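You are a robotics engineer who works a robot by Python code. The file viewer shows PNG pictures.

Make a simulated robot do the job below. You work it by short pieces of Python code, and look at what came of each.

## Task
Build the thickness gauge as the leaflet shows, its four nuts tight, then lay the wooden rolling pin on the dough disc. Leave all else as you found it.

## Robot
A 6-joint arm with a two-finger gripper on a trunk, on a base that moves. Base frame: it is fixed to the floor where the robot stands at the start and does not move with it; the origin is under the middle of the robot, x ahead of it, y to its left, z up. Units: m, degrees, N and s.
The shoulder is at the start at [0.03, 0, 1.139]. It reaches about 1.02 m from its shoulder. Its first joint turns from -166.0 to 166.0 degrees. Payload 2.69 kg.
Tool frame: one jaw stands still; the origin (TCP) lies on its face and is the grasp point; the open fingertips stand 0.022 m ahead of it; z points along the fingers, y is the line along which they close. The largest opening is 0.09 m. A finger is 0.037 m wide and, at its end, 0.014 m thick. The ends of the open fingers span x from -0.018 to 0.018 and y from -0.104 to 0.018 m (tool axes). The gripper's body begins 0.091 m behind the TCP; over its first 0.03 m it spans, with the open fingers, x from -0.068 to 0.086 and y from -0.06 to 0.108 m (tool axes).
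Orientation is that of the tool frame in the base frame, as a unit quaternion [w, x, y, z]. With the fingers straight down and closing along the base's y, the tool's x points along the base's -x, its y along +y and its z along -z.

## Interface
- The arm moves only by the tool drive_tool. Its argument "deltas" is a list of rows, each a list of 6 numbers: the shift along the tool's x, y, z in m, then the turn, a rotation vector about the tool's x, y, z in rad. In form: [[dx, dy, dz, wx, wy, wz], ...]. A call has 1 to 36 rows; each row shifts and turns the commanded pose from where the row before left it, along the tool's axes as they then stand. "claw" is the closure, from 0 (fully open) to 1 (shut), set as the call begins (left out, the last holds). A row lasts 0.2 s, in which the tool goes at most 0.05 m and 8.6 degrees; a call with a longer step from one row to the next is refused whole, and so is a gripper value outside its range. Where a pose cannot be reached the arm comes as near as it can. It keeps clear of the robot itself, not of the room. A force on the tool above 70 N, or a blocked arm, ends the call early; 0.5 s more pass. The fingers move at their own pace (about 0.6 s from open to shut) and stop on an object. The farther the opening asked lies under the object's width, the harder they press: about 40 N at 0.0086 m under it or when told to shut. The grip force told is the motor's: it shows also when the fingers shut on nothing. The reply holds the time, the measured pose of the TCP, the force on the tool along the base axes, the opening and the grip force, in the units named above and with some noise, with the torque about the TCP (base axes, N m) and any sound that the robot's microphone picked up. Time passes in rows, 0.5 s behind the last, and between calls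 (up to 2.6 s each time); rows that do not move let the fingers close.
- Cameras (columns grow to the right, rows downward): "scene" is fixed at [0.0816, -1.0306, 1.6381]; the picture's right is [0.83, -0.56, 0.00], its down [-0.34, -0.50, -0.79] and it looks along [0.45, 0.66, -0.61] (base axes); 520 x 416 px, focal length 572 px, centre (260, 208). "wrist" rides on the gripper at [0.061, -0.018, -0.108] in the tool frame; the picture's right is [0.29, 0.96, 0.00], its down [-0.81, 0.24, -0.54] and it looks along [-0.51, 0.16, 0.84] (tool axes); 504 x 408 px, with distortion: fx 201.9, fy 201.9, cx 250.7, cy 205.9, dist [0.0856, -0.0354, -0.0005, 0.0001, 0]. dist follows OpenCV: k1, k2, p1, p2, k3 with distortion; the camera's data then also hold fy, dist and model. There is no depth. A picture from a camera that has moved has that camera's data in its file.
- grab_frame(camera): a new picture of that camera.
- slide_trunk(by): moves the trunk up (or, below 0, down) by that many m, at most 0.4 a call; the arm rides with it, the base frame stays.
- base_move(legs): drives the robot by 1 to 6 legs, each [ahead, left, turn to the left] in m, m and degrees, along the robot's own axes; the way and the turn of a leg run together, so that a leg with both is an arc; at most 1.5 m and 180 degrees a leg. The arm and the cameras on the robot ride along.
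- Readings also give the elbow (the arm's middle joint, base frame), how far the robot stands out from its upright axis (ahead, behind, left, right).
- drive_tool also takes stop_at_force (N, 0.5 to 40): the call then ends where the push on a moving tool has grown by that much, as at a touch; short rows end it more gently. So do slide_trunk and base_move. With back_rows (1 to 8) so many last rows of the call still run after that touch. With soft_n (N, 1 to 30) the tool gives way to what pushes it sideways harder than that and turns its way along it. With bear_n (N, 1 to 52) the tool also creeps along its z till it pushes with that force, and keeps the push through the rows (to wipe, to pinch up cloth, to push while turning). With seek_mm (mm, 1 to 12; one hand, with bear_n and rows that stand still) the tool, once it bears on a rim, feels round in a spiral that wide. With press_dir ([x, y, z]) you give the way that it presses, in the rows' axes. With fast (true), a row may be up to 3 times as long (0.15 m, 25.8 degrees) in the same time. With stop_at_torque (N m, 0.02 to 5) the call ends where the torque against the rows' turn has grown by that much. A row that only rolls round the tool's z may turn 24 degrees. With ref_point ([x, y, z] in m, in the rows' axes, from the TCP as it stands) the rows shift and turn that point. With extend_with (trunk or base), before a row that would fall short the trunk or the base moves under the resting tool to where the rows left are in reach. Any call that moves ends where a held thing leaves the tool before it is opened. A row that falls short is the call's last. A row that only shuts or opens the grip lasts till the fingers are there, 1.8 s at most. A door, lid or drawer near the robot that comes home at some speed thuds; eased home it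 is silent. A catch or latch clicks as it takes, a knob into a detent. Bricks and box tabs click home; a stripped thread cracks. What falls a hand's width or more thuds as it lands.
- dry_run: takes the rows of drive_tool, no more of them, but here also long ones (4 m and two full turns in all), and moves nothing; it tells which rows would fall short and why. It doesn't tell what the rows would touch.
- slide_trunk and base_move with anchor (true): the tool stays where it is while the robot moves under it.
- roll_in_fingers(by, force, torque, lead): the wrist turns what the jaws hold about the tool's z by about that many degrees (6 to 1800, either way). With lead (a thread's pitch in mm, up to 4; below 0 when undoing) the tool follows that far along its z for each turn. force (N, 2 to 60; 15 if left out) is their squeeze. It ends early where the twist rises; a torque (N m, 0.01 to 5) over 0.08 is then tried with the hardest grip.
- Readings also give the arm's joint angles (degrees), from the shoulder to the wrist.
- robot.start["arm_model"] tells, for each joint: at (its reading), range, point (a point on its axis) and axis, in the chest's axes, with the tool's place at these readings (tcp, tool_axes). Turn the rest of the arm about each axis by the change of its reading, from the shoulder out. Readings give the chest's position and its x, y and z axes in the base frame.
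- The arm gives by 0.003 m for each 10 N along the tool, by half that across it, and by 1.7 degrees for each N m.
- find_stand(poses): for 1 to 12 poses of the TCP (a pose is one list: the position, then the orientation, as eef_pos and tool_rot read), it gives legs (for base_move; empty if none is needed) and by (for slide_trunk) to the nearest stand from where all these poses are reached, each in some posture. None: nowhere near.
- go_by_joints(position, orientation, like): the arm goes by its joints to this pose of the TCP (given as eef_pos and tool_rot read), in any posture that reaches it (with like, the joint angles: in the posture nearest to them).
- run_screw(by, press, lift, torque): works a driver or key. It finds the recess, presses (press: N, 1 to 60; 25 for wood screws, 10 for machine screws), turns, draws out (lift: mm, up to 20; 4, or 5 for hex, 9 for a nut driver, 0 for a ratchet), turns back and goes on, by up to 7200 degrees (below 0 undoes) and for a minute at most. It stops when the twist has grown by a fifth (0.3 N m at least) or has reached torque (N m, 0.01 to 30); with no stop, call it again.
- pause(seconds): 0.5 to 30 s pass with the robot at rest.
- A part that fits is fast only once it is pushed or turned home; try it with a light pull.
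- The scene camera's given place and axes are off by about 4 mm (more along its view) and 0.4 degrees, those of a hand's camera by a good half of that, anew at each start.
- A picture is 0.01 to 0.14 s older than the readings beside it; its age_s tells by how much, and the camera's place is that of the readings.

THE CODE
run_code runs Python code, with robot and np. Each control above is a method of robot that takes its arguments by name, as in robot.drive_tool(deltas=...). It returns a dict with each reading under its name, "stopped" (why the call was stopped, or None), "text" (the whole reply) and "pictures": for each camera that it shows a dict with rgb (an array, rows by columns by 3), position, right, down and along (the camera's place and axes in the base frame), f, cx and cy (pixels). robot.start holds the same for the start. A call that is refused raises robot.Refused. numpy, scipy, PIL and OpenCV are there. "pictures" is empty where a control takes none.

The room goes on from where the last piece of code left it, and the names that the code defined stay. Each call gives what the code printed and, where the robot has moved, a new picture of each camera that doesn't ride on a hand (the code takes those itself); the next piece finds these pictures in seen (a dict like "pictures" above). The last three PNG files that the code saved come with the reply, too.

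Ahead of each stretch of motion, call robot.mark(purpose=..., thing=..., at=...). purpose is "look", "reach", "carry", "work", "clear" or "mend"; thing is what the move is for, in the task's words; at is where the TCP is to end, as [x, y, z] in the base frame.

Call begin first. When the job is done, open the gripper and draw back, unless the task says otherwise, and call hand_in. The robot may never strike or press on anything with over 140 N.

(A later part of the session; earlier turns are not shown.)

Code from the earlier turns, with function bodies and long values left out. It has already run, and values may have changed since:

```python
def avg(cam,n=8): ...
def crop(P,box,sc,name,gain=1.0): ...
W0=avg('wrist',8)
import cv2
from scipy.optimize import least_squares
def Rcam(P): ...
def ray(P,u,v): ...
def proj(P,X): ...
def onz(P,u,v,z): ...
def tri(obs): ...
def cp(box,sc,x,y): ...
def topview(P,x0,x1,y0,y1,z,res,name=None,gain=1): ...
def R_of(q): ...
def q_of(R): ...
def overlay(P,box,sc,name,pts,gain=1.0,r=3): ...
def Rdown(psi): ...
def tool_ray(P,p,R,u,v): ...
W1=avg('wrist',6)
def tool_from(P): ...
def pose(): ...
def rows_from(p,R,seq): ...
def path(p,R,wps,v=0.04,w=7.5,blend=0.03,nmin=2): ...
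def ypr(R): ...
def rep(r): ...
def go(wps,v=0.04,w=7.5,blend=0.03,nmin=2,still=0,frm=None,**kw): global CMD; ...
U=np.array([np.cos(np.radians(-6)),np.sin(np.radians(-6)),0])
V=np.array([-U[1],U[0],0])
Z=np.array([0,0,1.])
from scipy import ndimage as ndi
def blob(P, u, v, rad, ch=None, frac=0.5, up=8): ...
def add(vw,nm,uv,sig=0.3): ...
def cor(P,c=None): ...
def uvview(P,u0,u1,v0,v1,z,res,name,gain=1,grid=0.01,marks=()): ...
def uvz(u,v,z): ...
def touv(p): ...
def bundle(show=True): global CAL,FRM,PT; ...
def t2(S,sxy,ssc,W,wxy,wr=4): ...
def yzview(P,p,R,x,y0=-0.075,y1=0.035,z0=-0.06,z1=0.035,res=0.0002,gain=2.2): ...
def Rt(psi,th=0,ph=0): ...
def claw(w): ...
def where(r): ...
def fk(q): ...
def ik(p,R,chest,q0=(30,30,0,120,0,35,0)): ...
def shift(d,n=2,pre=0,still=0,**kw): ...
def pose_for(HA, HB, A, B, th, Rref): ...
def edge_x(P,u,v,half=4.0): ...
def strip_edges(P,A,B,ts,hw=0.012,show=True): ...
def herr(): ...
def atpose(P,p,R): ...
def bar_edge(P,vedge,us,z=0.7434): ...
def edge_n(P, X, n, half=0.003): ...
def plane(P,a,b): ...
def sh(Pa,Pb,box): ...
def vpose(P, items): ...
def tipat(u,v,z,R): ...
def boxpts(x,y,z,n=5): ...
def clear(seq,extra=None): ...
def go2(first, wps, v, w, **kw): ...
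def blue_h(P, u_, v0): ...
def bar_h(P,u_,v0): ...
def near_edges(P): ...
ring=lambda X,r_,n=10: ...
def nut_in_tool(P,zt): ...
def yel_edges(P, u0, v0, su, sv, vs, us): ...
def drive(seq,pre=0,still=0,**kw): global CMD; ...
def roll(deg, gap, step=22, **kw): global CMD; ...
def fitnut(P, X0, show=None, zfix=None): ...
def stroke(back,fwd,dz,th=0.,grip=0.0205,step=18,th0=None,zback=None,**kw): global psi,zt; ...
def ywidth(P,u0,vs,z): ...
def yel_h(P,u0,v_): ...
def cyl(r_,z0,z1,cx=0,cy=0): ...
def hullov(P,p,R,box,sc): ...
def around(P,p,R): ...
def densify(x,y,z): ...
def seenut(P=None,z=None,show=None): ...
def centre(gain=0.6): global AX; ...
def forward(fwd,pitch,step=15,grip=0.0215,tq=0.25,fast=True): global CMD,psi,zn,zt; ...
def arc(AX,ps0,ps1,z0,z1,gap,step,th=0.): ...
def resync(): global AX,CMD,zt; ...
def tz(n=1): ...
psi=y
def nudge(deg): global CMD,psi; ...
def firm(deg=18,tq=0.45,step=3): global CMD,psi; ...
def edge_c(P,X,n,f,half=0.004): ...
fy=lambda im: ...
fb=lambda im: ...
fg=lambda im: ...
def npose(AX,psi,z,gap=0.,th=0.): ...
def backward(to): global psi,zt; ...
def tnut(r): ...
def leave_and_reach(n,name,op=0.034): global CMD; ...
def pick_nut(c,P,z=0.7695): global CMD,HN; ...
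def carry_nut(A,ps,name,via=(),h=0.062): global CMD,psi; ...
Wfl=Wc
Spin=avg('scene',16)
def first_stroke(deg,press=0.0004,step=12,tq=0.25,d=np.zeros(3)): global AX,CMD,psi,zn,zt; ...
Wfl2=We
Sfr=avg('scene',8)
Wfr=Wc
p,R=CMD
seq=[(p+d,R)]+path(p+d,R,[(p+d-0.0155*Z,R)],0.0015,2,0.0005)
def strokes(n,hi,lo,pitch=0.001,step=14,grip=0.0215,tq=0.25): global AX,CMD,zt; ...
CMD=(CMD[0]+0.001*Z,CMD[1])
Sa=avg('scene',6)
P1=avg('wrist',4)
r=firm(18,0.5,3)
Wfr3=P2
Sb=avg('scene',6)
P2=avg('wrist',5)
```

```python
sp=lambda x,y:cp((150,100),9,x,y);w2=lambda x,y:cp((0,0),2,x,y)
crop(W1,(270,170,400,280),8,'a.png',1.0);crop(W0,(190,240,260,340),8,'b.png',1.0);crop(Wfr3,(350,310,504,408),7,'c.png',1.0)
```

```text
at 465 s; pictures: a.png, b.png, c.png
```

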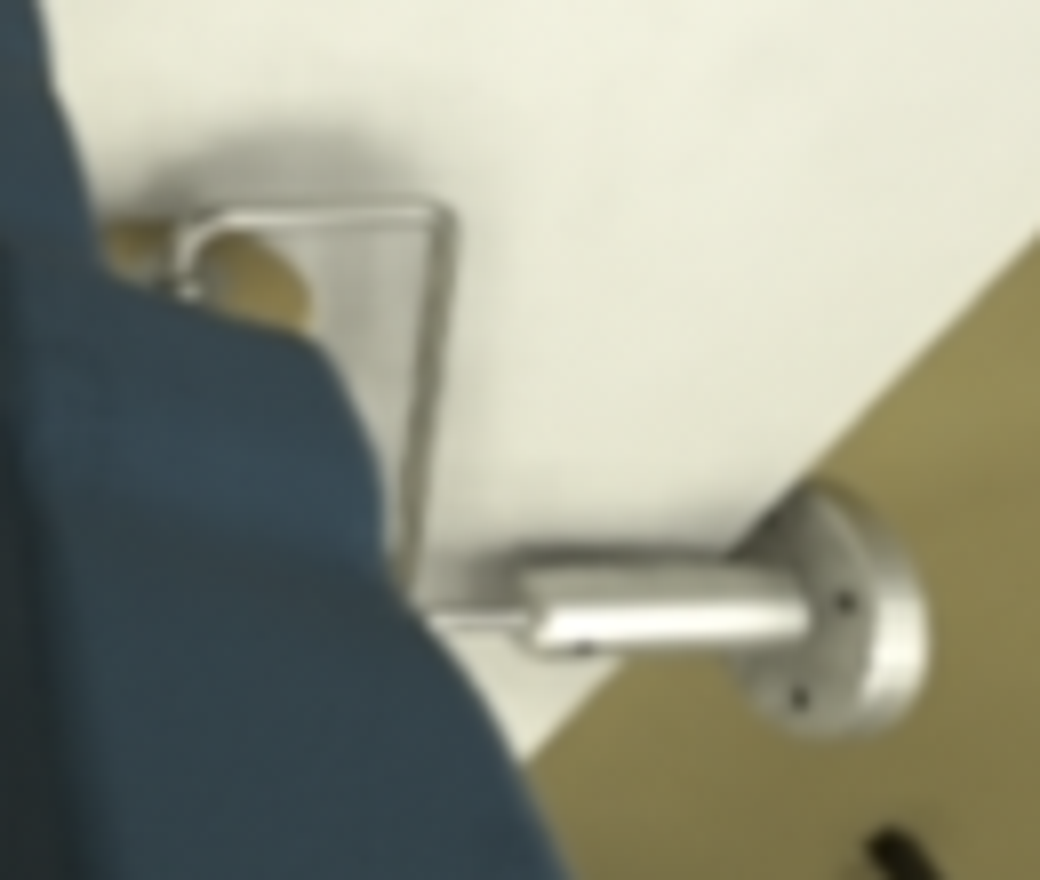

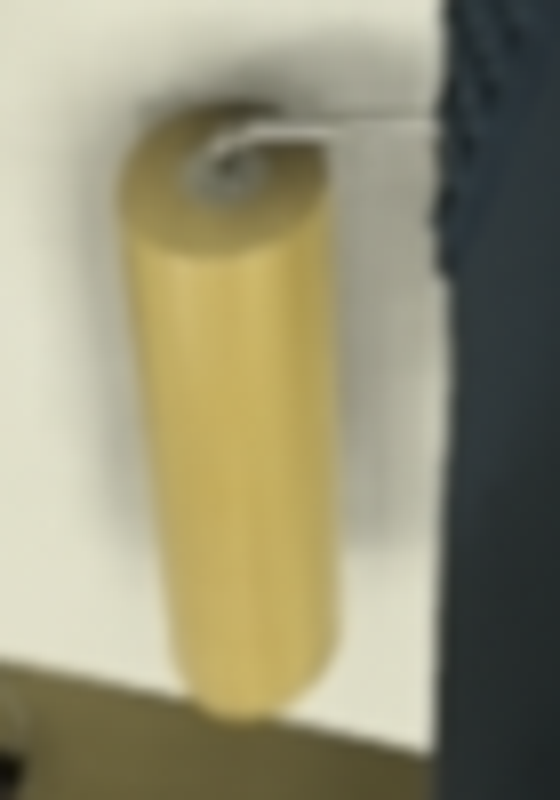

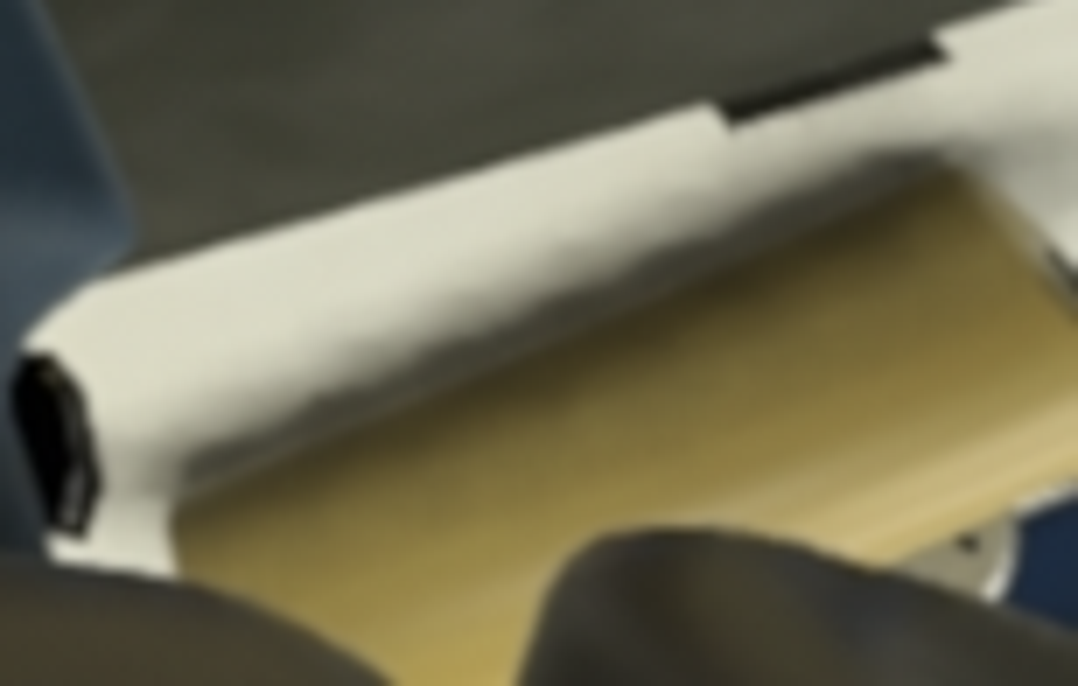

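```python
a1=lambda x,y:cp((270,170),8,x,y);a0=lambda x,y:cp((190,240),8,x,y);a3=lambda x,y:cp((350,310),7,x,y)
CS,C1,C0,C3=cor(Spin),cor(W1),cor(W0),cor(Wfr3)
RP={}
for k,o in dict(hub=[(CS,*sp(415,556)),(C0,*a0(226,180)),(C1,*a1(188,303))],corner=[(CS,*sp(250,527)),(C1,*a1(443,215))],h1=[(CS,*sp(230,261)),(C1,*a1(845,602))],h2=[(CS,*sp(302,220)),(C1,*a1(798,697))],hend=[(CS,*sp(425,336)),(C1,*a1(540,615))],screw=[(CS,*sp(412,303)),(C1,*a1(585,650))]).items():
    RP[k],e=tri(o);print(k,RP[k],touv(RP[k]),e)
# cylinder fit from outline points
def cyl(x):
    c=np.array(x[:3]);d=np.array([np.cos(x[3]),np.sin(x[3]),0]);return c,d,x[4],x[5]
def circ(c,d,r,n=180):
    e=np.cross(Z,d);e/=np.linalg.norm(e);f=np.cross(d,e);t=np.linspace(0,2*np.pi,n);return c+r*(np.outer(np.cos(t),e)+np.outer(np.sin(t),f))
side=[(CS,sp(420,452)),(CS,sp(600,345)),(CS,sp(800,226)),(CS,sp(520,598)),(CS,sp(700,487)),(CS,sp(900,364)),(C0,a0(122,250)),(C0,a0(168,620)),(C0,a0(333,250)),(C0,a0(342,600))]
near=[(CS,sp(351,520)),(CS,sp(372,474)),(CS,sp(440,492)),(CS,sp(478,590)),(CS,sp(440,638)),(C0,a0(118,195)),(C0,a0(210,257)),(C0,a0(333,170)),(C0,a0(200,107)),(C3,a3(1020,225))]
far=[(CS,sp(860,205)),(CS,sp(910,240)),(CS,sp(940,310)),(C0,a0(240,720)),(C0,a0(320,675)),(C0,a0(185,690)),(C3,a3(172,545))]
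def res(x):
    c,d,r,L=cyl(x);o=[]
    for C,uv in side:
        a,b=ray(C,*uv);n=np.cross(b,d);n/=np.linalg.norm(n);o.append(abs((c-a)@n)-r)
    for s,lst in((-1,near),(1,far)):
        X=circ(c+s*L/2*d,d,r,720)
        for C,uv in lst:
            a,b=ray(C,*uv);o.append(np.linalg.norm(np.cross(X-a,b),axis=1).min())
    return np.array(o)*1e3
s=least_squares(res,[0.80,0.223,0.762,0.28,0.03,0.22],x_scale=[.01,.01,.01,.05,.01,.01],diff_step=1e-3);print(s.x,np.degrees(s.x[3]),s.fun.round(1))
RC,RD,RR,RL=cyl(s.x);RE=np.cross(Z,RD)
for k,v in RP.items():print(k,np.array([(v-RC)@RD,(v-RC)@RE,(v-RC)[2]]))
print('table left edge',[touv(onz(CS,*sp(*q),0.7355)) for q in[(0,410),(600,247),(995,150)]],'far edge',touv(onz(CS,*sp(1170,315),0.7355)),'mat edge',touv(onz(CS,*sp(1170,603),0.7385)))
overlay(CS,(150,100,280,190),9,'a.png',list(circ(RC-RL/2*RD,RD,RR,30))+list(circ(RC+RL/2*RD,RD,RR,30)),1.0,r=2)
Sb=avg('scene',12);crop(Sb,(235,205,320,270),12,'b.png',1.2);crop(Wfr,(285,145,435,275),7,'c.png',1.0)
```

```text
hub [0.7166 0.2083 0.7491] [0.6909 0.282  0.7491] [0.0012, 0.0011, 0.0019]
corner [0.6819 0.2566 0.7456] [0.6513 0.3265 0.7456] [0.0005, 0.0005]
h1 [0.754  0.4052 0.7499] [0.7075 0.4818 0.7499] [0.0005, 0.0005]
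h2 [0.7851 0.4105 0.7533] [0.7379 0.4903 0.7533] [0.0009, 0.0009]
hend [0.7985 0.3527 0.7293] [0.7573 0.4342 0.7293] [0.0021, 0.0021]
screw [0.8016 0.3658 0.7354] [0.759  0.4475 0.7354] [0.0017, 0.0017]
[0.8219 0.2356 0.7503 0.2658 0.029  0.2215] 15.229320785618414 [-2.  -0.6  1.2  0.1 -0.8 -1.7  0.6  0.8  0.9  0.3  0.1  0.6  1.5  0.8  0.7  0.1  1.9  1.6  0.4  1.4  0.5  0.5  0.1  0.9  1.2  1.2  0.2]
hub [-0.1088  0.0013 -0.0013]
corner [-0.1296  0.0571 -0.0048]
h1 [-0.021   0.1815 -0.0005]
h2 [0.0104 0.1784 0.0029]
hend [ 0.0082  0.1192 -0.021 ]
screw [ 0.0146  0.1309 -0.015 ]
table left edge [array([0.611 , 0.4495, 0.7355]), array([0.8349, 0.4535, 0.7355]), array([0.9915, 0.4495, 0.7355])] far edge [0.9878 0.3168 0.7355] mat edge [0.8946 0.1568 0.7385]
at 465 s; pictures: a.png, b.png, c.png
```

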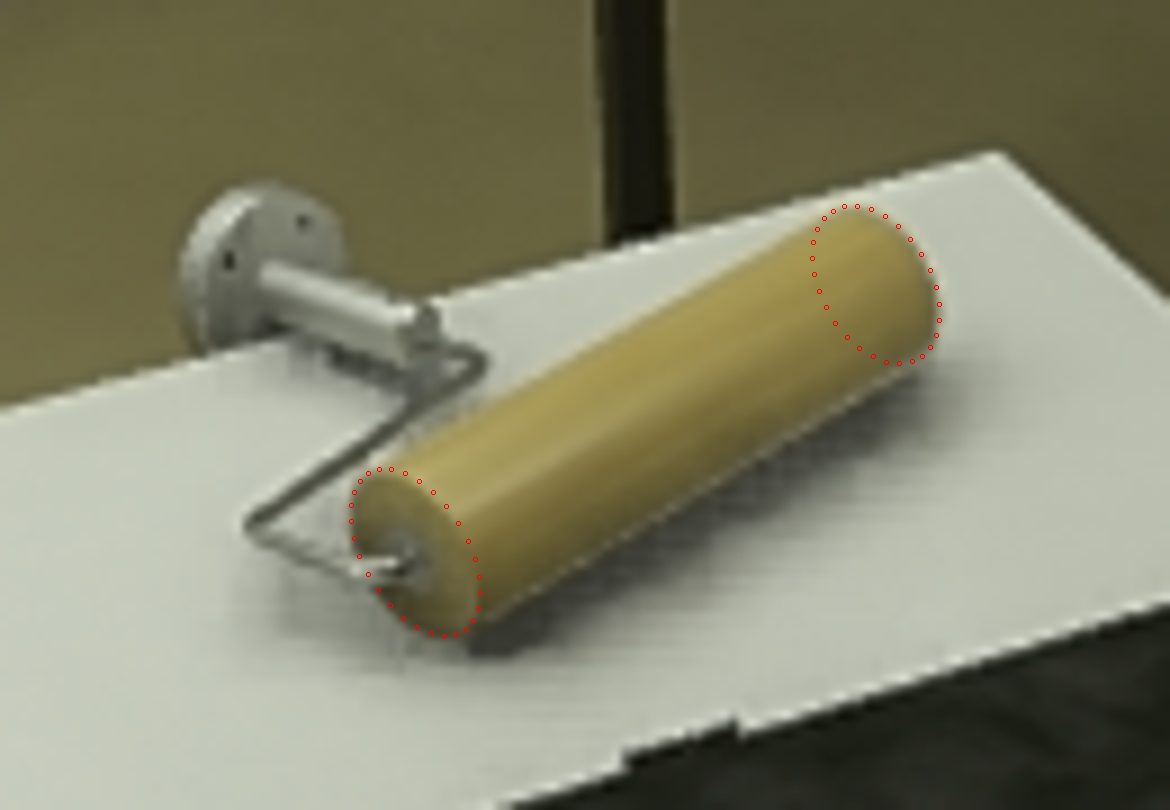

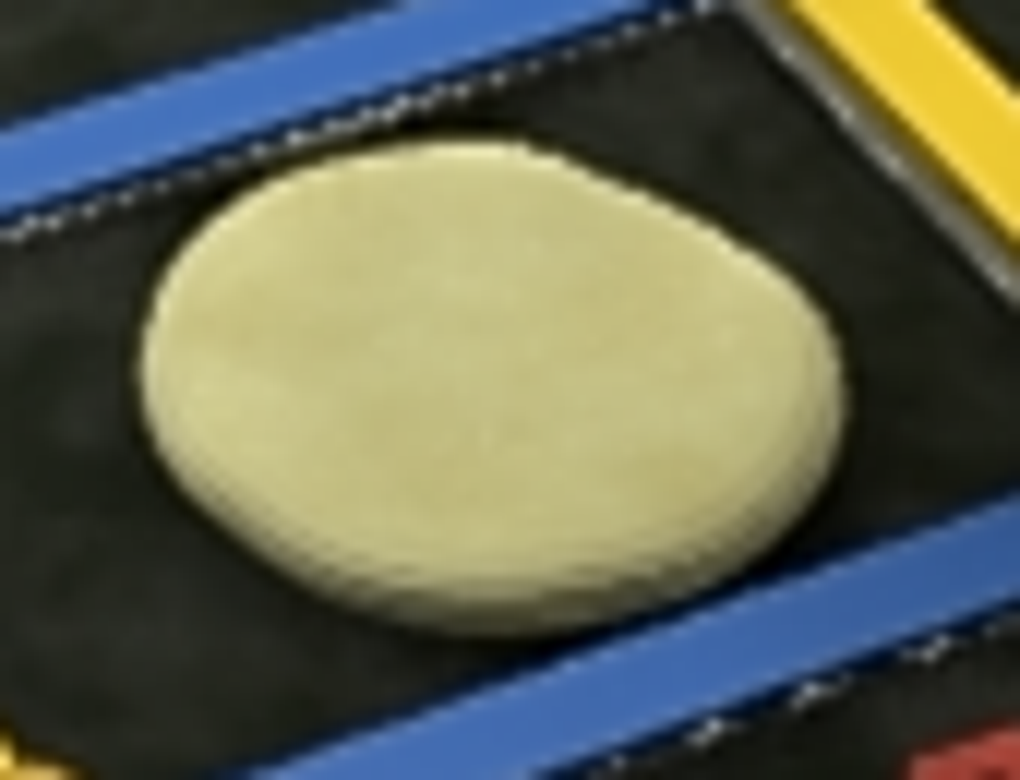

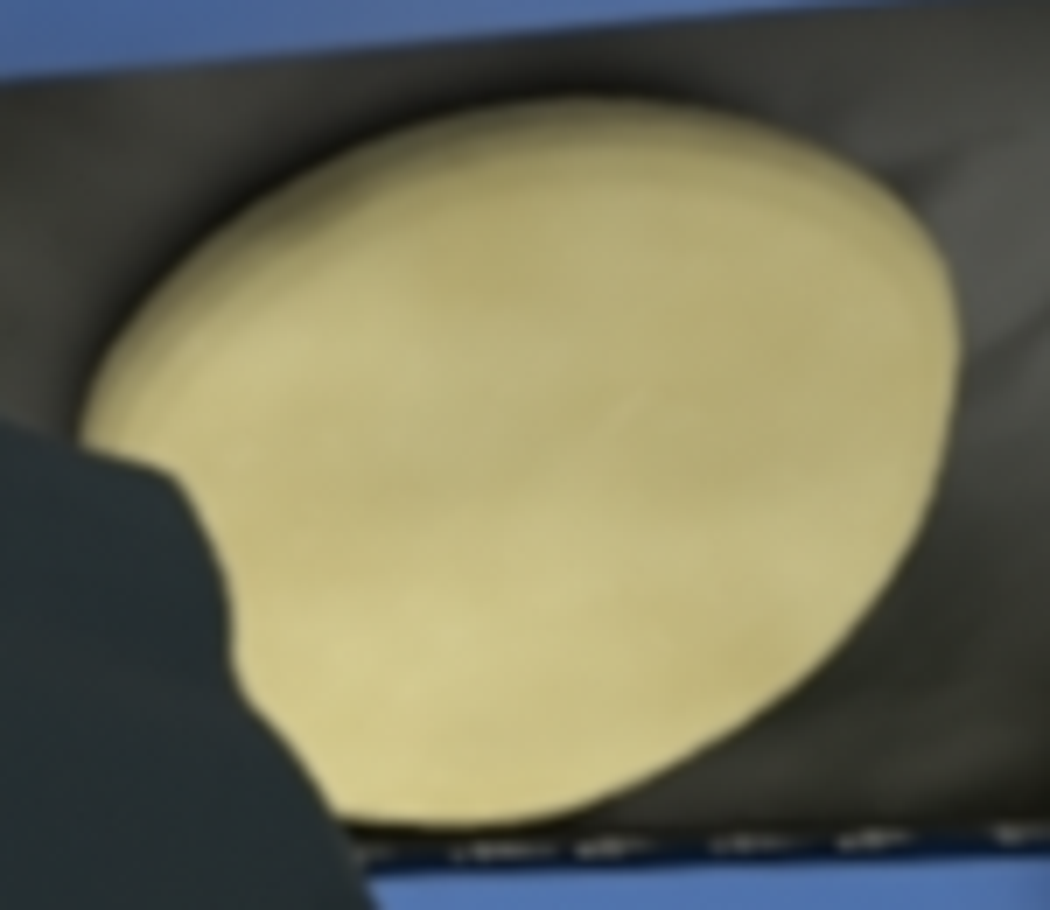

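```python
def dough_edge(P,excl=None):
    im=P['rgb'];C=cor(P);m=(im[...,0]-im[...,2]>22)&(im[...,0]>85)&(im[...,2]>0.45*im[...,0])
    lab,n=ndi.label(m);u,v=proj(C,uvz(0.72,-0.105,0.76))[0];m=ndi.binary_fill_holes(lab==lab[int(v),int(u)])
    cs=cv2.findContours(m.astype(np.uint8),cv2.RETR_EXTERNAL,cv2.CHAIN_APPROX_NONE)[0][0][:,0].astype(float)
    cen=cs.mean(0);nn=(cs-cen)/np.linalg.norm(cs-cen,axis=1)[:,None]
    k=(cs[:,0]<im.shape[1]-3)&(cs[:,0]>2)&(cs[:,1]>2)
    if excl:k&=~excl(cs)
    cs=(cs+0.3*nn)[k];cs=cs[::max(1,len(cs)//45)]
    return [ray(C,*q) for q in cs]
rays=dough_edge(Sb)+dough_edge(Wfr,lambda c:(c[:,0]<337)&(c[:,1]>204))+dough_edge(Wfr3)+dough_edge(Wfl2,lambda c:c[:,0]>240)+dough_edge(Wfl,lambda c:((c[:,0]<343)&(c[:,1]>203)))
O=np.array([a for a,b in rays]);D=np.array([b for a,b in rays])
def dres(x):
    h=x[3];re=min(x[4],h/2);zs=0.7385+np.linspace(0,h,40);X=O[:,None]+D[:,None]*((zs[None]-O[:,2:3])/D[:,2:3])[...,None]
    q=X[...,:2]-uvz(x[0],x[1],0)[:2];a=np.arctan2(q[...,1],q[...,0]);Rr=x[2]+sum(x[5+2*k]*np.cos((k+2)*a)+x[6+2*k]*np.sin((k+2)*a) for k in range(4))
    dx=np.linalg.norm(q,axis=-1)-(Rr-re);dz=np.abs(X[...,2]-0.7385-h/2)-(h/2-re)
    return 1e3*(np.hypot(np.maximum(dx,0),np.maximum(dz,0))+np.minimum(np.maximum(dx,dz),0)-re).min(1)
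s=least_squares(dres,[0.726,-0.112,0.066,0.022,0.009]+[0]*8,x_scale=0.003,loss='soft_l1');print(s.x,s.fun.std(),len(O))
DC=uvz(s.x[0],s.x[1],0.7385+s.x[3]);print('dough top centre',DC)
PSR=np.degrees(np.arctan2(RD[1],RD[0]));RG=Rt(PSR);G=RC+0.004*RD+(RR+0.003)*RE
p,R=CMD;p=p+0.003*R[:,1]
hov=G+0.085*Z
seq=path(p,R,[(p+0.04*Z+0.004*V,R),(p+0.07*Z+0.08*V-0.01*U,Rt(27)),(hov+0.02*Z,RG),(hov,RG)],0.04,7.5,0.018)
print(len(seq),(clear(seq)*1e3).round(0));print(robot.dry_run(deltas=rows_from(*CMD,seq+[(G,RG)]))['text'][:300])
```

```text
code132:5: RuntimeWarning: invalid value encountered in divide
  cen=cs.mean(0);nn=(cs-cen)/np.linalg.norm(cs-cen,axis=1)[:,None]
Traceback (most recent call last):
  File "code132", line 17, in <module>
    s=least_squares(dres,[0.726,-0.112,0.066,0.022,0.009]+[0]*8,x_scale=0.003,loss='soft_l1');print(s.x,s.fun.std(),len(O))
ValueError: Residuals are not finite in the initial point.
at 465 s; pictures: none, as the robot has not moved
```

```python
def dough_edge(P,seed,excl=None):
    im=P['rgb'];C=cor(P);m=(im[...,0]-im[...,2]>22)&(im[...,0]>85)&(im[...,2]>0.45*im[...,0])
    lab,n=ndi.label(m);m=ndi.binary_fill_holes(lab==lab[seed[1],seed[0]])
    cs=max(cv2.findContours(m.astype(np.uint8),cv2.RETR_EXTERNAL,cv2.CHAIN_APPROX_NONE)[0],key=len)[:,0].astype(float)
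    cen=cs.mean(0);nn=(cs-cen)/np.linalg.norm(cs-cen,axis=1)[:,None]
    k=(cs[:,0]<im.shape[1]-3)&(cs[:,0]>2)&(cs[:,1]>2)
    if excl:k&=~excl(cs)
    cs=(cs+0.3*nn)[k];cs=cs[::max(1,len(cs)//45)];print(m.sum(),len(cs))
    return [ray(C,*q) for q in cs]
rays=dough_edge(Sb,(276,236))+dough_edge(Wfr,(365,210),lambda c:(c[:,0]<337)&(c[:,1]>204))+dough_edge(Wfr3,(440,170))+dough_edge(Wfl2,(190,295),lambda c:c[:,0]>240)+dough_edge(Wfl,(345,230),lambda c:((c[:,0]<343)&(c[:,1]>203)))
O=np.array([a for a,b in rays]);D=np.array([b for a,b in rays])
s=least_squares(dres,[0.726,-0.112,0.066,0.022,0.009]+[0]*8,x_scale=0.003,loss='soft_l1');print(s.x,s.fun.std(),len(O))
DC=uvz(s.x[0],s.x[1],0.7385+s.x[3]);print('dough top centre',DC)
PSR=np.degrees(np.arctan2(RD[1],RD[0]));RG=Rt(PSR);G=RC+0.004*RD+(RR+0.003)*RE
p,R=CMD;p=p+0.003*R[:,1]
hov=G+0.085*Z
seq=path(p,R,[(p+0.04*Z+0.004*V,R),(p+0.07*Z+0.08*V-0.01*U,Rt(27)),(hov+0.02*Z,RG),(hov,RG)],0.04,7.5,0.018)
print(len(seq),(clear(seq)*1e3).round(0));print(robot.dry_run(deltas=rows_from(*CMD,seq+[(G,RG)]))['text'][:300])
```

```text
1731 46
9247 51
21369 45
7784 48
3299 62
[ 0.7255 -0.1114  0.0688  0.0194  0.0099 -0.0023 -0.0011 -0.0004 -0.0015 -0.0008 -0.0005 -0.0001 -0.0005] 1.5498403269367969 252
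dough top centre [ 0.7098 -0.1866  0.7579]
18 [ 15.  23.  55.  90. 127. 165. 203. 240. 278. 316. 354. 393. 431. 469. 507. 545. 558. 557.]
every row is in reach
at 465 s; pictures: scene
```

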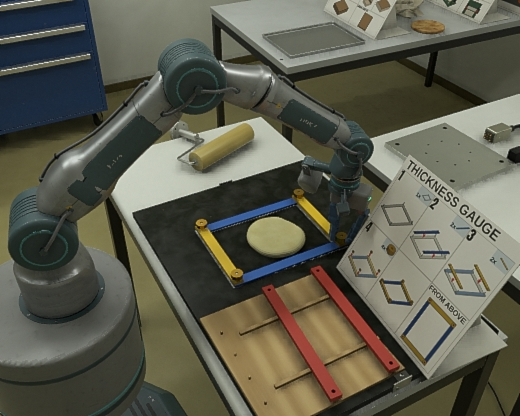

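```python
p0,R=CMD;p=p0+0.003*R[:,1]*[1,1,0]+0.002*Z;p1=p+0.05*Z+0.02*V-0.005*U
robot.mark(purpose='clear',thing='fourth nut',at=[float(x) for x in p1])
r=rep(drive([(p,R)]+path(p,R,[(p+0.03*Z,R),(p1,Rt(30))],0.025,7.5,0.012),pre=1,claw=claw(0.034)))
assert not r['stopped']
CMD=((pose()[0]+np.array(r['eef_pos'])+CMD[0])/3,CMD[1])
robot.mark(purpose='reach',thing='wooden rolling pin',at=[float(x) for x in G])
r=rep(drive(path(*CMD,[(hov+0.012*Z-0.02*V,RG),(hov,RG)],0.042,7.5,0.018),still=2,claw=claw(0.078)))
Wp=avg('wrist',6);Sp2=avg('scene',8);print(sh(Sfr,Sp2,(420,200,500,340)),r['eef_pos'],CMD[0])
pts=list(circ(RC-RL/2*RD,RD,RR,30))+list(circ(RC+RL/2*RD,RD,RR,30))
overlay(cor(Wp),(0,0,504,408),2,'a.png',pts,1.0,r=2);crop(Sp2,(180,170,370,300),6,'b.png',1.2)
```

```text
t 466.5 stop None pos [ 0.8112 -0.2597  0.8342] ypr [30.02 -0.02  0.02] F [0.9, -0.9, -0.2] T [0.03, -0.02, 0.01] w 0.0338 ff 0.1
    {"joints allow a turn about the tool's z of": [210.0, -120.0]}
t 470.9 stop None pos [0.817  0.2671 0.8353] ypr [15.45 -0.02 -0.44] F [-1.3, -0.3, 1.1] T [0.04, 0.0, -0.01] w 0.0779 ff 0.2
    {'mean force': [-0.15, 0.0, 0.14], "joints allow a turn about the tool's z of": [150.0, -180.0]}
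[ 0. -0.] [0.8172, 0.267, 0.8347] [0.8174 0.2674 0.8353]
at 471 s; pictures: scene, a.png, b.png
```

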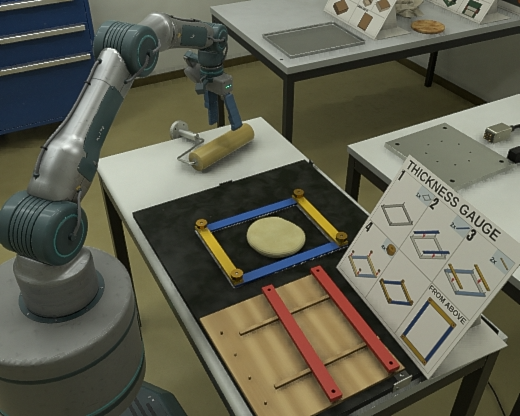

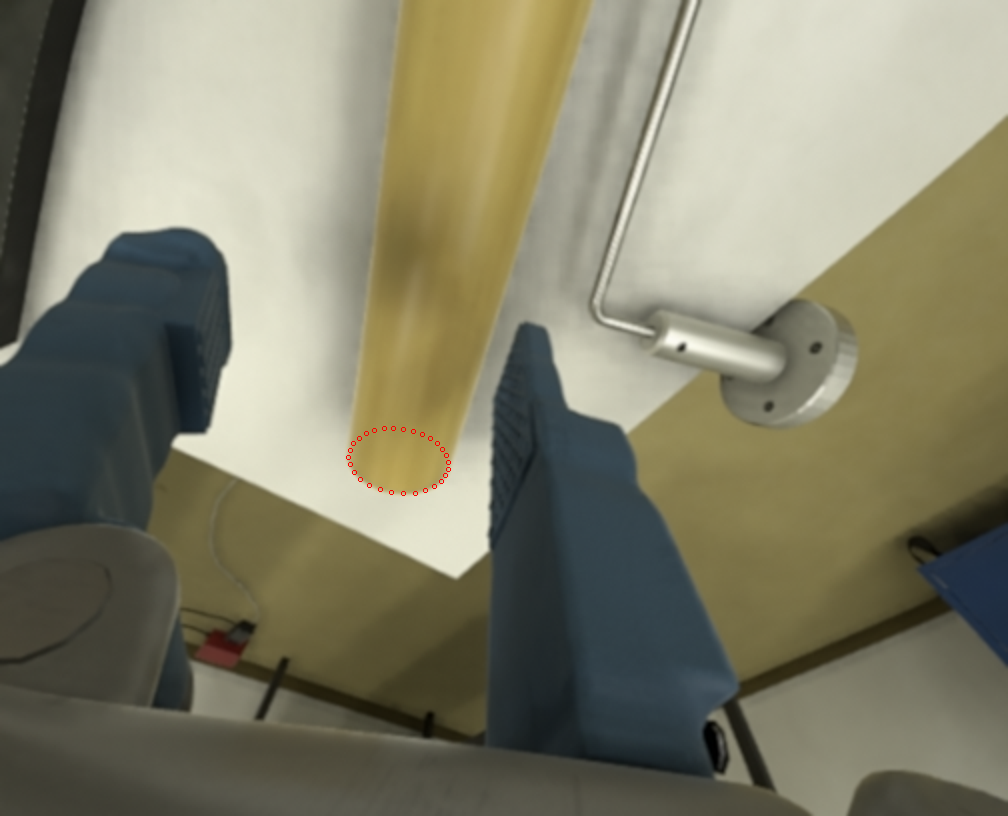

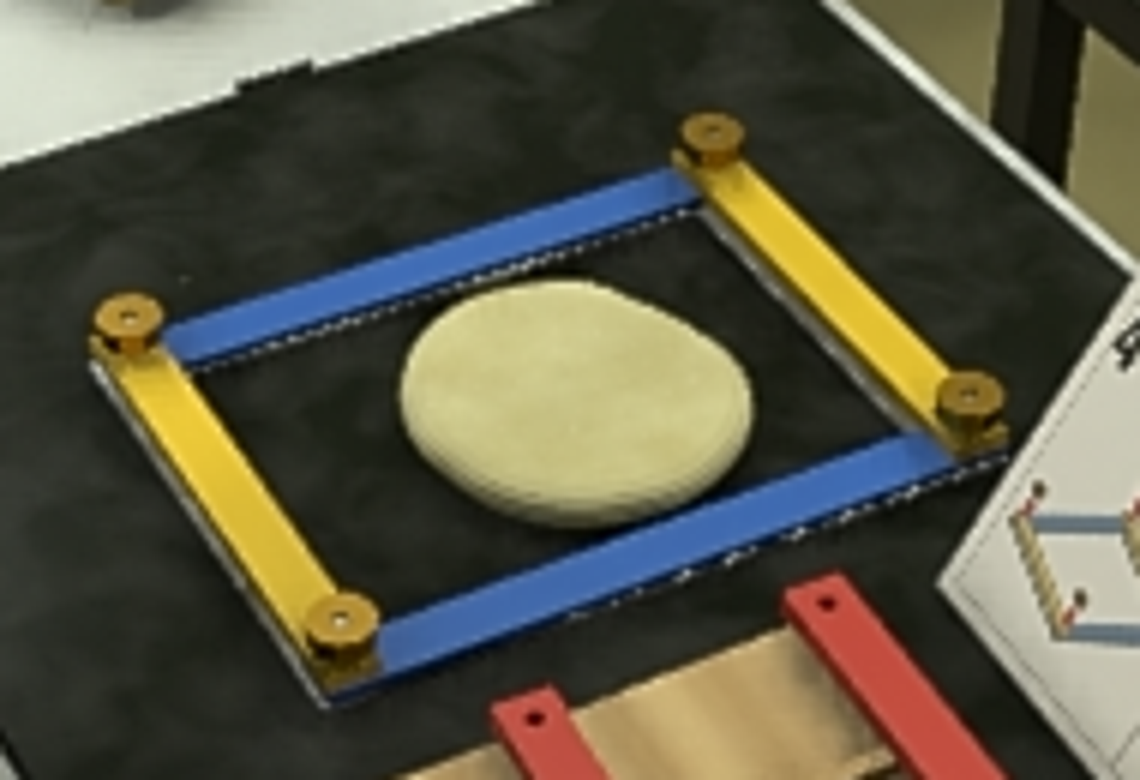

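```python
CP=cor(Wp);yl=Wp['rgb'][...,0]-Wp['rgb'][...,2];new=[]
for row in(20,60,100,140,180,215):
    g=yl[row,165:310];m=g>0.5*(np.percentile(g,80)+12);i=np.where(m)[0];lab,_=ndi.label(m);k=np.bincount(lab[lab>0]).argmax();i=np.where(lab==k)[0]
    g2=Wp['rgb'][row,:,2]
    out=[]
    for j,sg in((165+i[0],-1),(165+i[-1],1)):
        xs=j+sg*np.linspace(-3,5,81);v=np.interp(xs,np.arange(504),g2);t=(v-v[:8].mean())/(v[-8:].mean()-v[:8].mean());out.append(xs[np.argmax(t>0.5)]);new.append((CP,(out[-1],row)))
    print(row,np.round(out,1))
side0=list(side);side=side0+new*2;far=far+[(CP,w2(405,495))]
s=least_squares(res,[0.8219,0.2356,0.7503,0.2658,0.029,0.2215],x_scale=[.01,.01,.01,.05,.01,.01],diff_step=1e-3);print(s.x,np.degrees(s.x[3]),s.fun.round(1))
RC,RD,RR,RL=cyl(s.x);RE=np.cross(Z,RD);loc=lambda v:np.array([(v-RC)@RD,(v-RC)@RE,(v-RC)[2]])
for k,o in dict(bend=[(CS,*sp(482,362)),(CP,*w2(597,312))],h1=[(CS,*sp(230,261)),(CP,*w2(816,348)),(C1,*a1(845,602))],h2=[(CS,*sp(302,220)),(CP,*w2(769,406)),(C1,*a1(798,697))],hend=[(CS,*sp(425,336)),(CP,*w2(658,334))],screw=[(CS,*sp(412,303)),(CP,*w2(682,347))],tcorner=[(CS,*sp(995,150)),(CP,*w2(457,579))]).items():
    RP[k],e=tri(o);print(k,RP[k],loc(RP[k]),e)
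print('wire',[loc(onz(CP,*w2(*q),RC[2]-0.006)) for q in[(597,300),(632,190),(690,10)]])
crop(Wp,(280,130,440,230),7,'a.png',1.0)
```

```text
20 [198.7 289.5]
60 [193.7 277.5]
100 [189.3 265.3]
140 [185.2 252.9]
180 [180.2 240. ]
215 [175. 229.]
[0.8219 0.2356 0.7503 0.2631 0.0291 0.2214] 15.071766970132021 [-2.3 -0.7  1.2  0.1 -0.9 -2.   0.8  0.4  0.5  0.4  0.1  0.4  0.3  0.5  0.3  0.5 -0.2  0.3 -0.2 -0.3  0.3 -0.6  0.1  0.4  0.3  0.5  0.3  0.5 -0.2  0.3 -0.2
 -0.3  0.3 -0.6  0.2  0.9  1.5  0.7  0.6  0.1  2.1  1.1  0.4  1.4  0.5  0.6  0.1  0.8  1.1  0.9  0.3  0.5]
bend [0.7978 0.309  0.7423] [-0.0042  0.0772 -0.008 ] [0.0006, 0.0006]
h1 [0.7549 0.4076 0.7487] [-0.0199  0.1835 -0.0016] [0.0006, 0.0011, 0.001]
h2 [0.7882 0.416  0.7496] [ 0.0144  0.183  -0.0007] [0.0008, 0.0009, 0.0016]
hend [0.7925 0.3434 0.738 ] [-0.0003  0.1117 -0.0123] [0.0027, 0.0027]
screw [0.7911 0.3515 0.7482] [ 0.0004  0.1199 -0.0021] [0.0042, 0.0042]
tcorner [1.0488 0.3659 0.7208] [ 0.253   0.0669 -0.0295] [0.0002, 0.0002]
wire [array([-0.0105,  0.0744, -0.006 ]), array([-0.0564,  0.0689, -0.006 ]), array([-0.1096,  0.0628, -0.006 ])]
at 471 s; pictures: a.png
```

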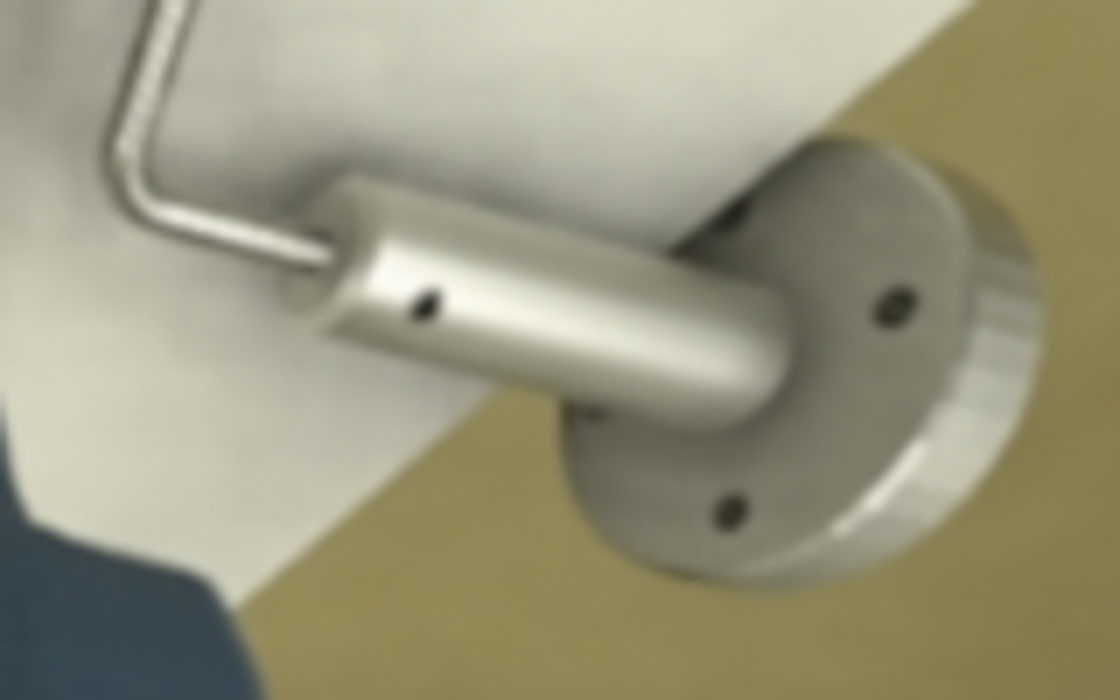

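```python
PSR=np.degrees(np.arctan2(RD[1],RD[0]));RG=Rt(PSR)
G=RC-0.003*RD+(RR+0.0005)*RE;G[2]=0.7505
CMD=(tool_from(Wp)[0],CMD[1])
robot.mark(purpose='reach',thing='wooden rolling pin',at=[float(x) for x in G])
r=rep(drive(path(*CMD,[(G+0.055*Z+0.005*RE,RG),(G+0.008*Z+0.004*RE,RG),(G,RG)],0.005,2,0.004),stop_at_force=8))
assert not r['stopped']
Wq=avg('wrist',3);crop(Wq,(0,0,504,408),2,'b.png',1.0)
r=rep(drive([],still=3,claw=1.0))
Wg=avg('wrist',5);crop(Wg,(0,0,504,408),2,'a.png',1.0);Sg=avg('scene',6);crop(Sg,(150,100,280,190),9,'c.png',1.1)
```

```text
t 475.3 stop None pos [0.8116 0.2634 0.7492] ypr [15.34  0.14 -0.38] F [-0.5, 1.4, 0.6] T [-0.01, 0.0, -0.05] w 0.0779 ff 0.0
    {"joints allow a turn about the tool's z of": [150.0, -180.0]}
t 476.4 stop None pos [0.8118 0.261  0.748 ] ypr [15.23  0.07 -0.34] F [-1.9, -0.8, 2.3] T [-0.02, -0.13, -0.01] w 0.0609 ff 40.3
    {'mean force': [-1.15, 0.59, 1.41], "joints allow a turn about the tool's z of": [150.0, -180.0]}
at 476 s; pictures: scene, b.png, a.png, c.png
```

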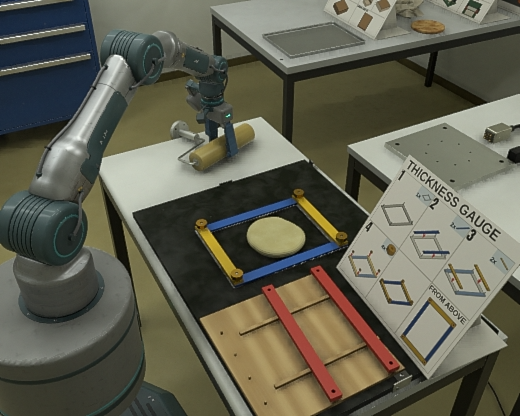

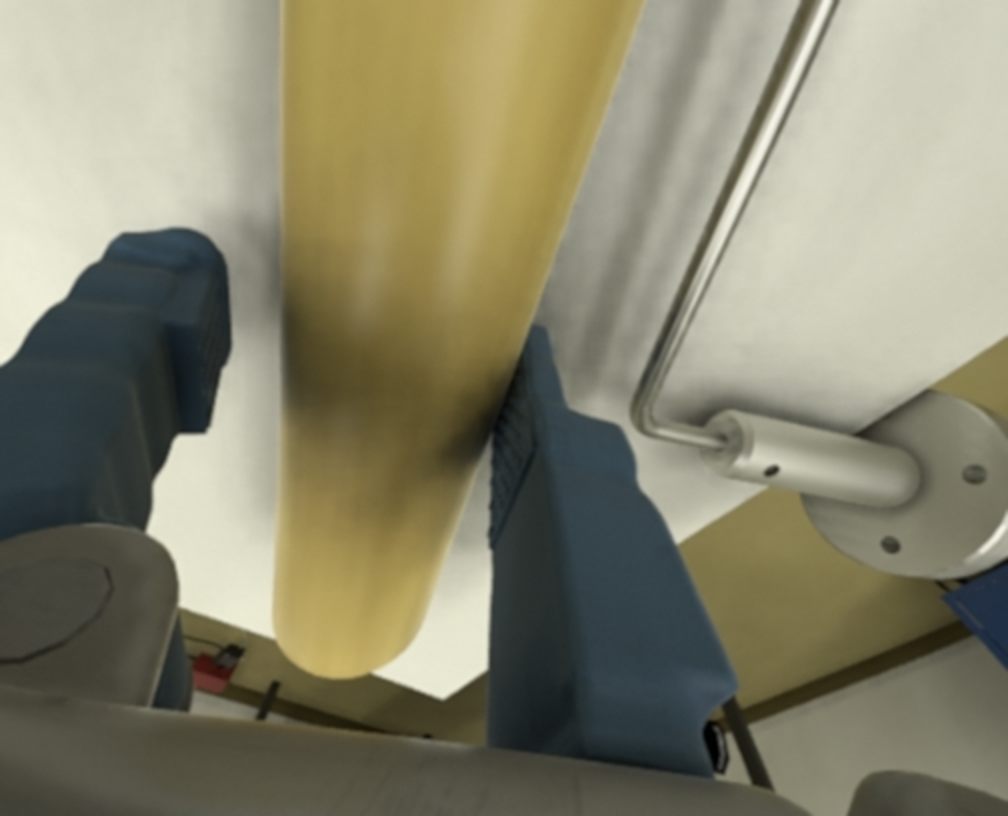

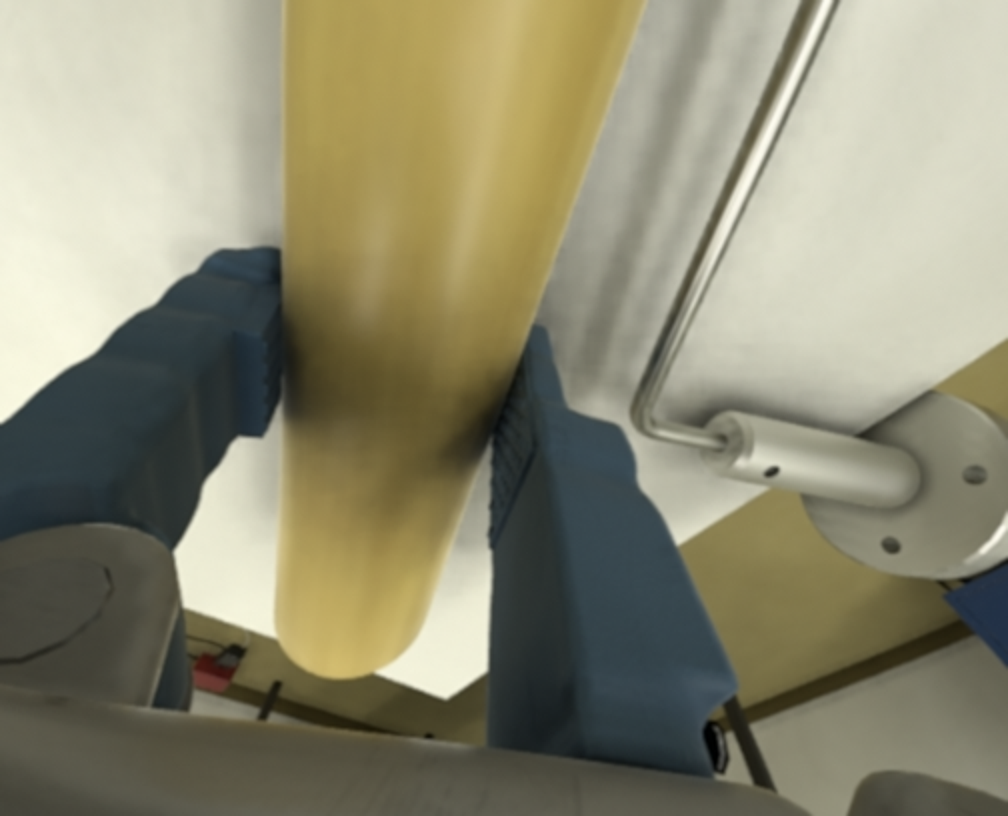

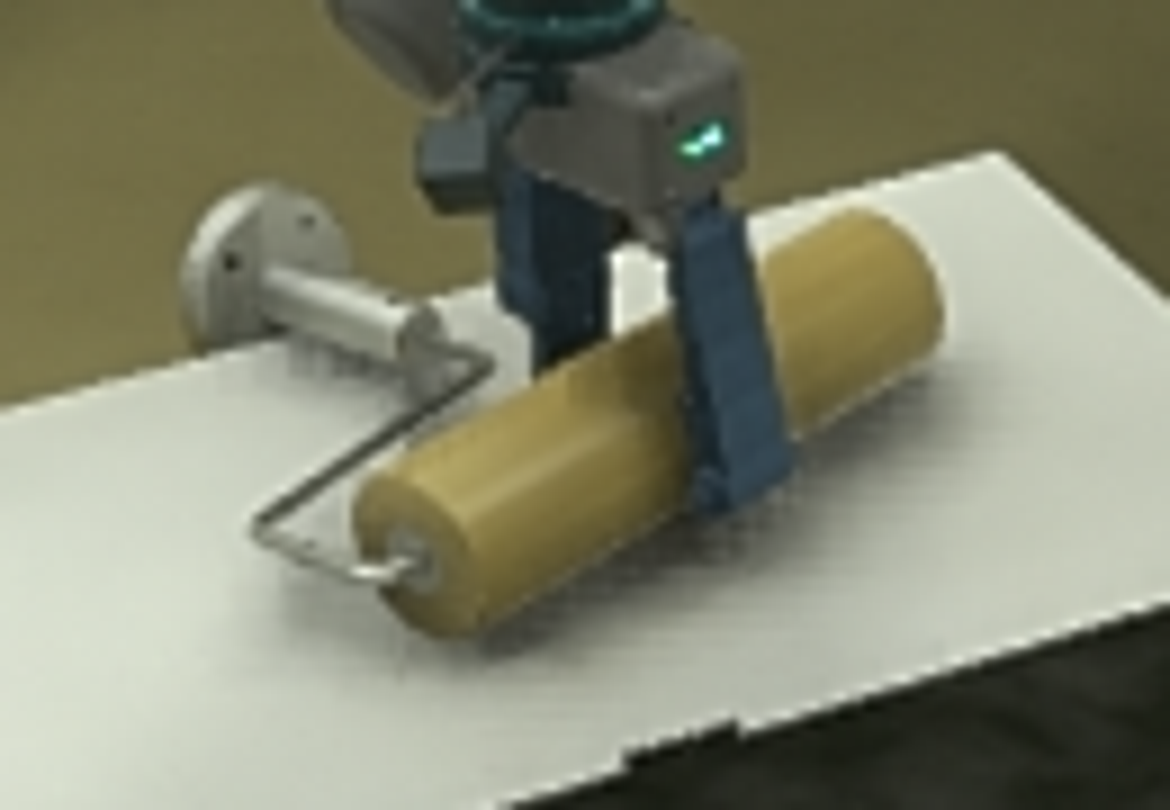

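```python
RR=0.0297
TG=uvz(0.7185-0.003,-0.1114-0.024+RR,0.758+RR)
robot.mark(purpose='carry',thing='wooden rolling pin',at=[float(x) for x in TG])
p,R=CMD
r=rep(drive(path(p,R,[(p+0.035*Z,R)],0.012,3,0.004),still=2))
Wh=avg('wrist',5);crop(Wh,(0,0,504,408),2,'a.png',1.0);crop(avg('scene',6),(150,90,280,180),9,'c.png',1.1);print(r['eef_pos'],CMD[0])
```

```text
t 477.9 stop None pos [0.8112 0.2661 0.7818] ypr [14.1  -0.32  0.45] F [-0.6, 14.0, -10.4] T [0.35, -0.17, -0.65] w 0.0603 ff 39.3
    {'mean force': [-0.98, 12.94, -10.39], "joints allow a turn about the tool's z of": [150.0, -180.0]}
[0.8107, 0.2676, 0.7814] [0.8113 0.2634 0.7855]
at 478 s; pictures: scene, a.png, c.png
```

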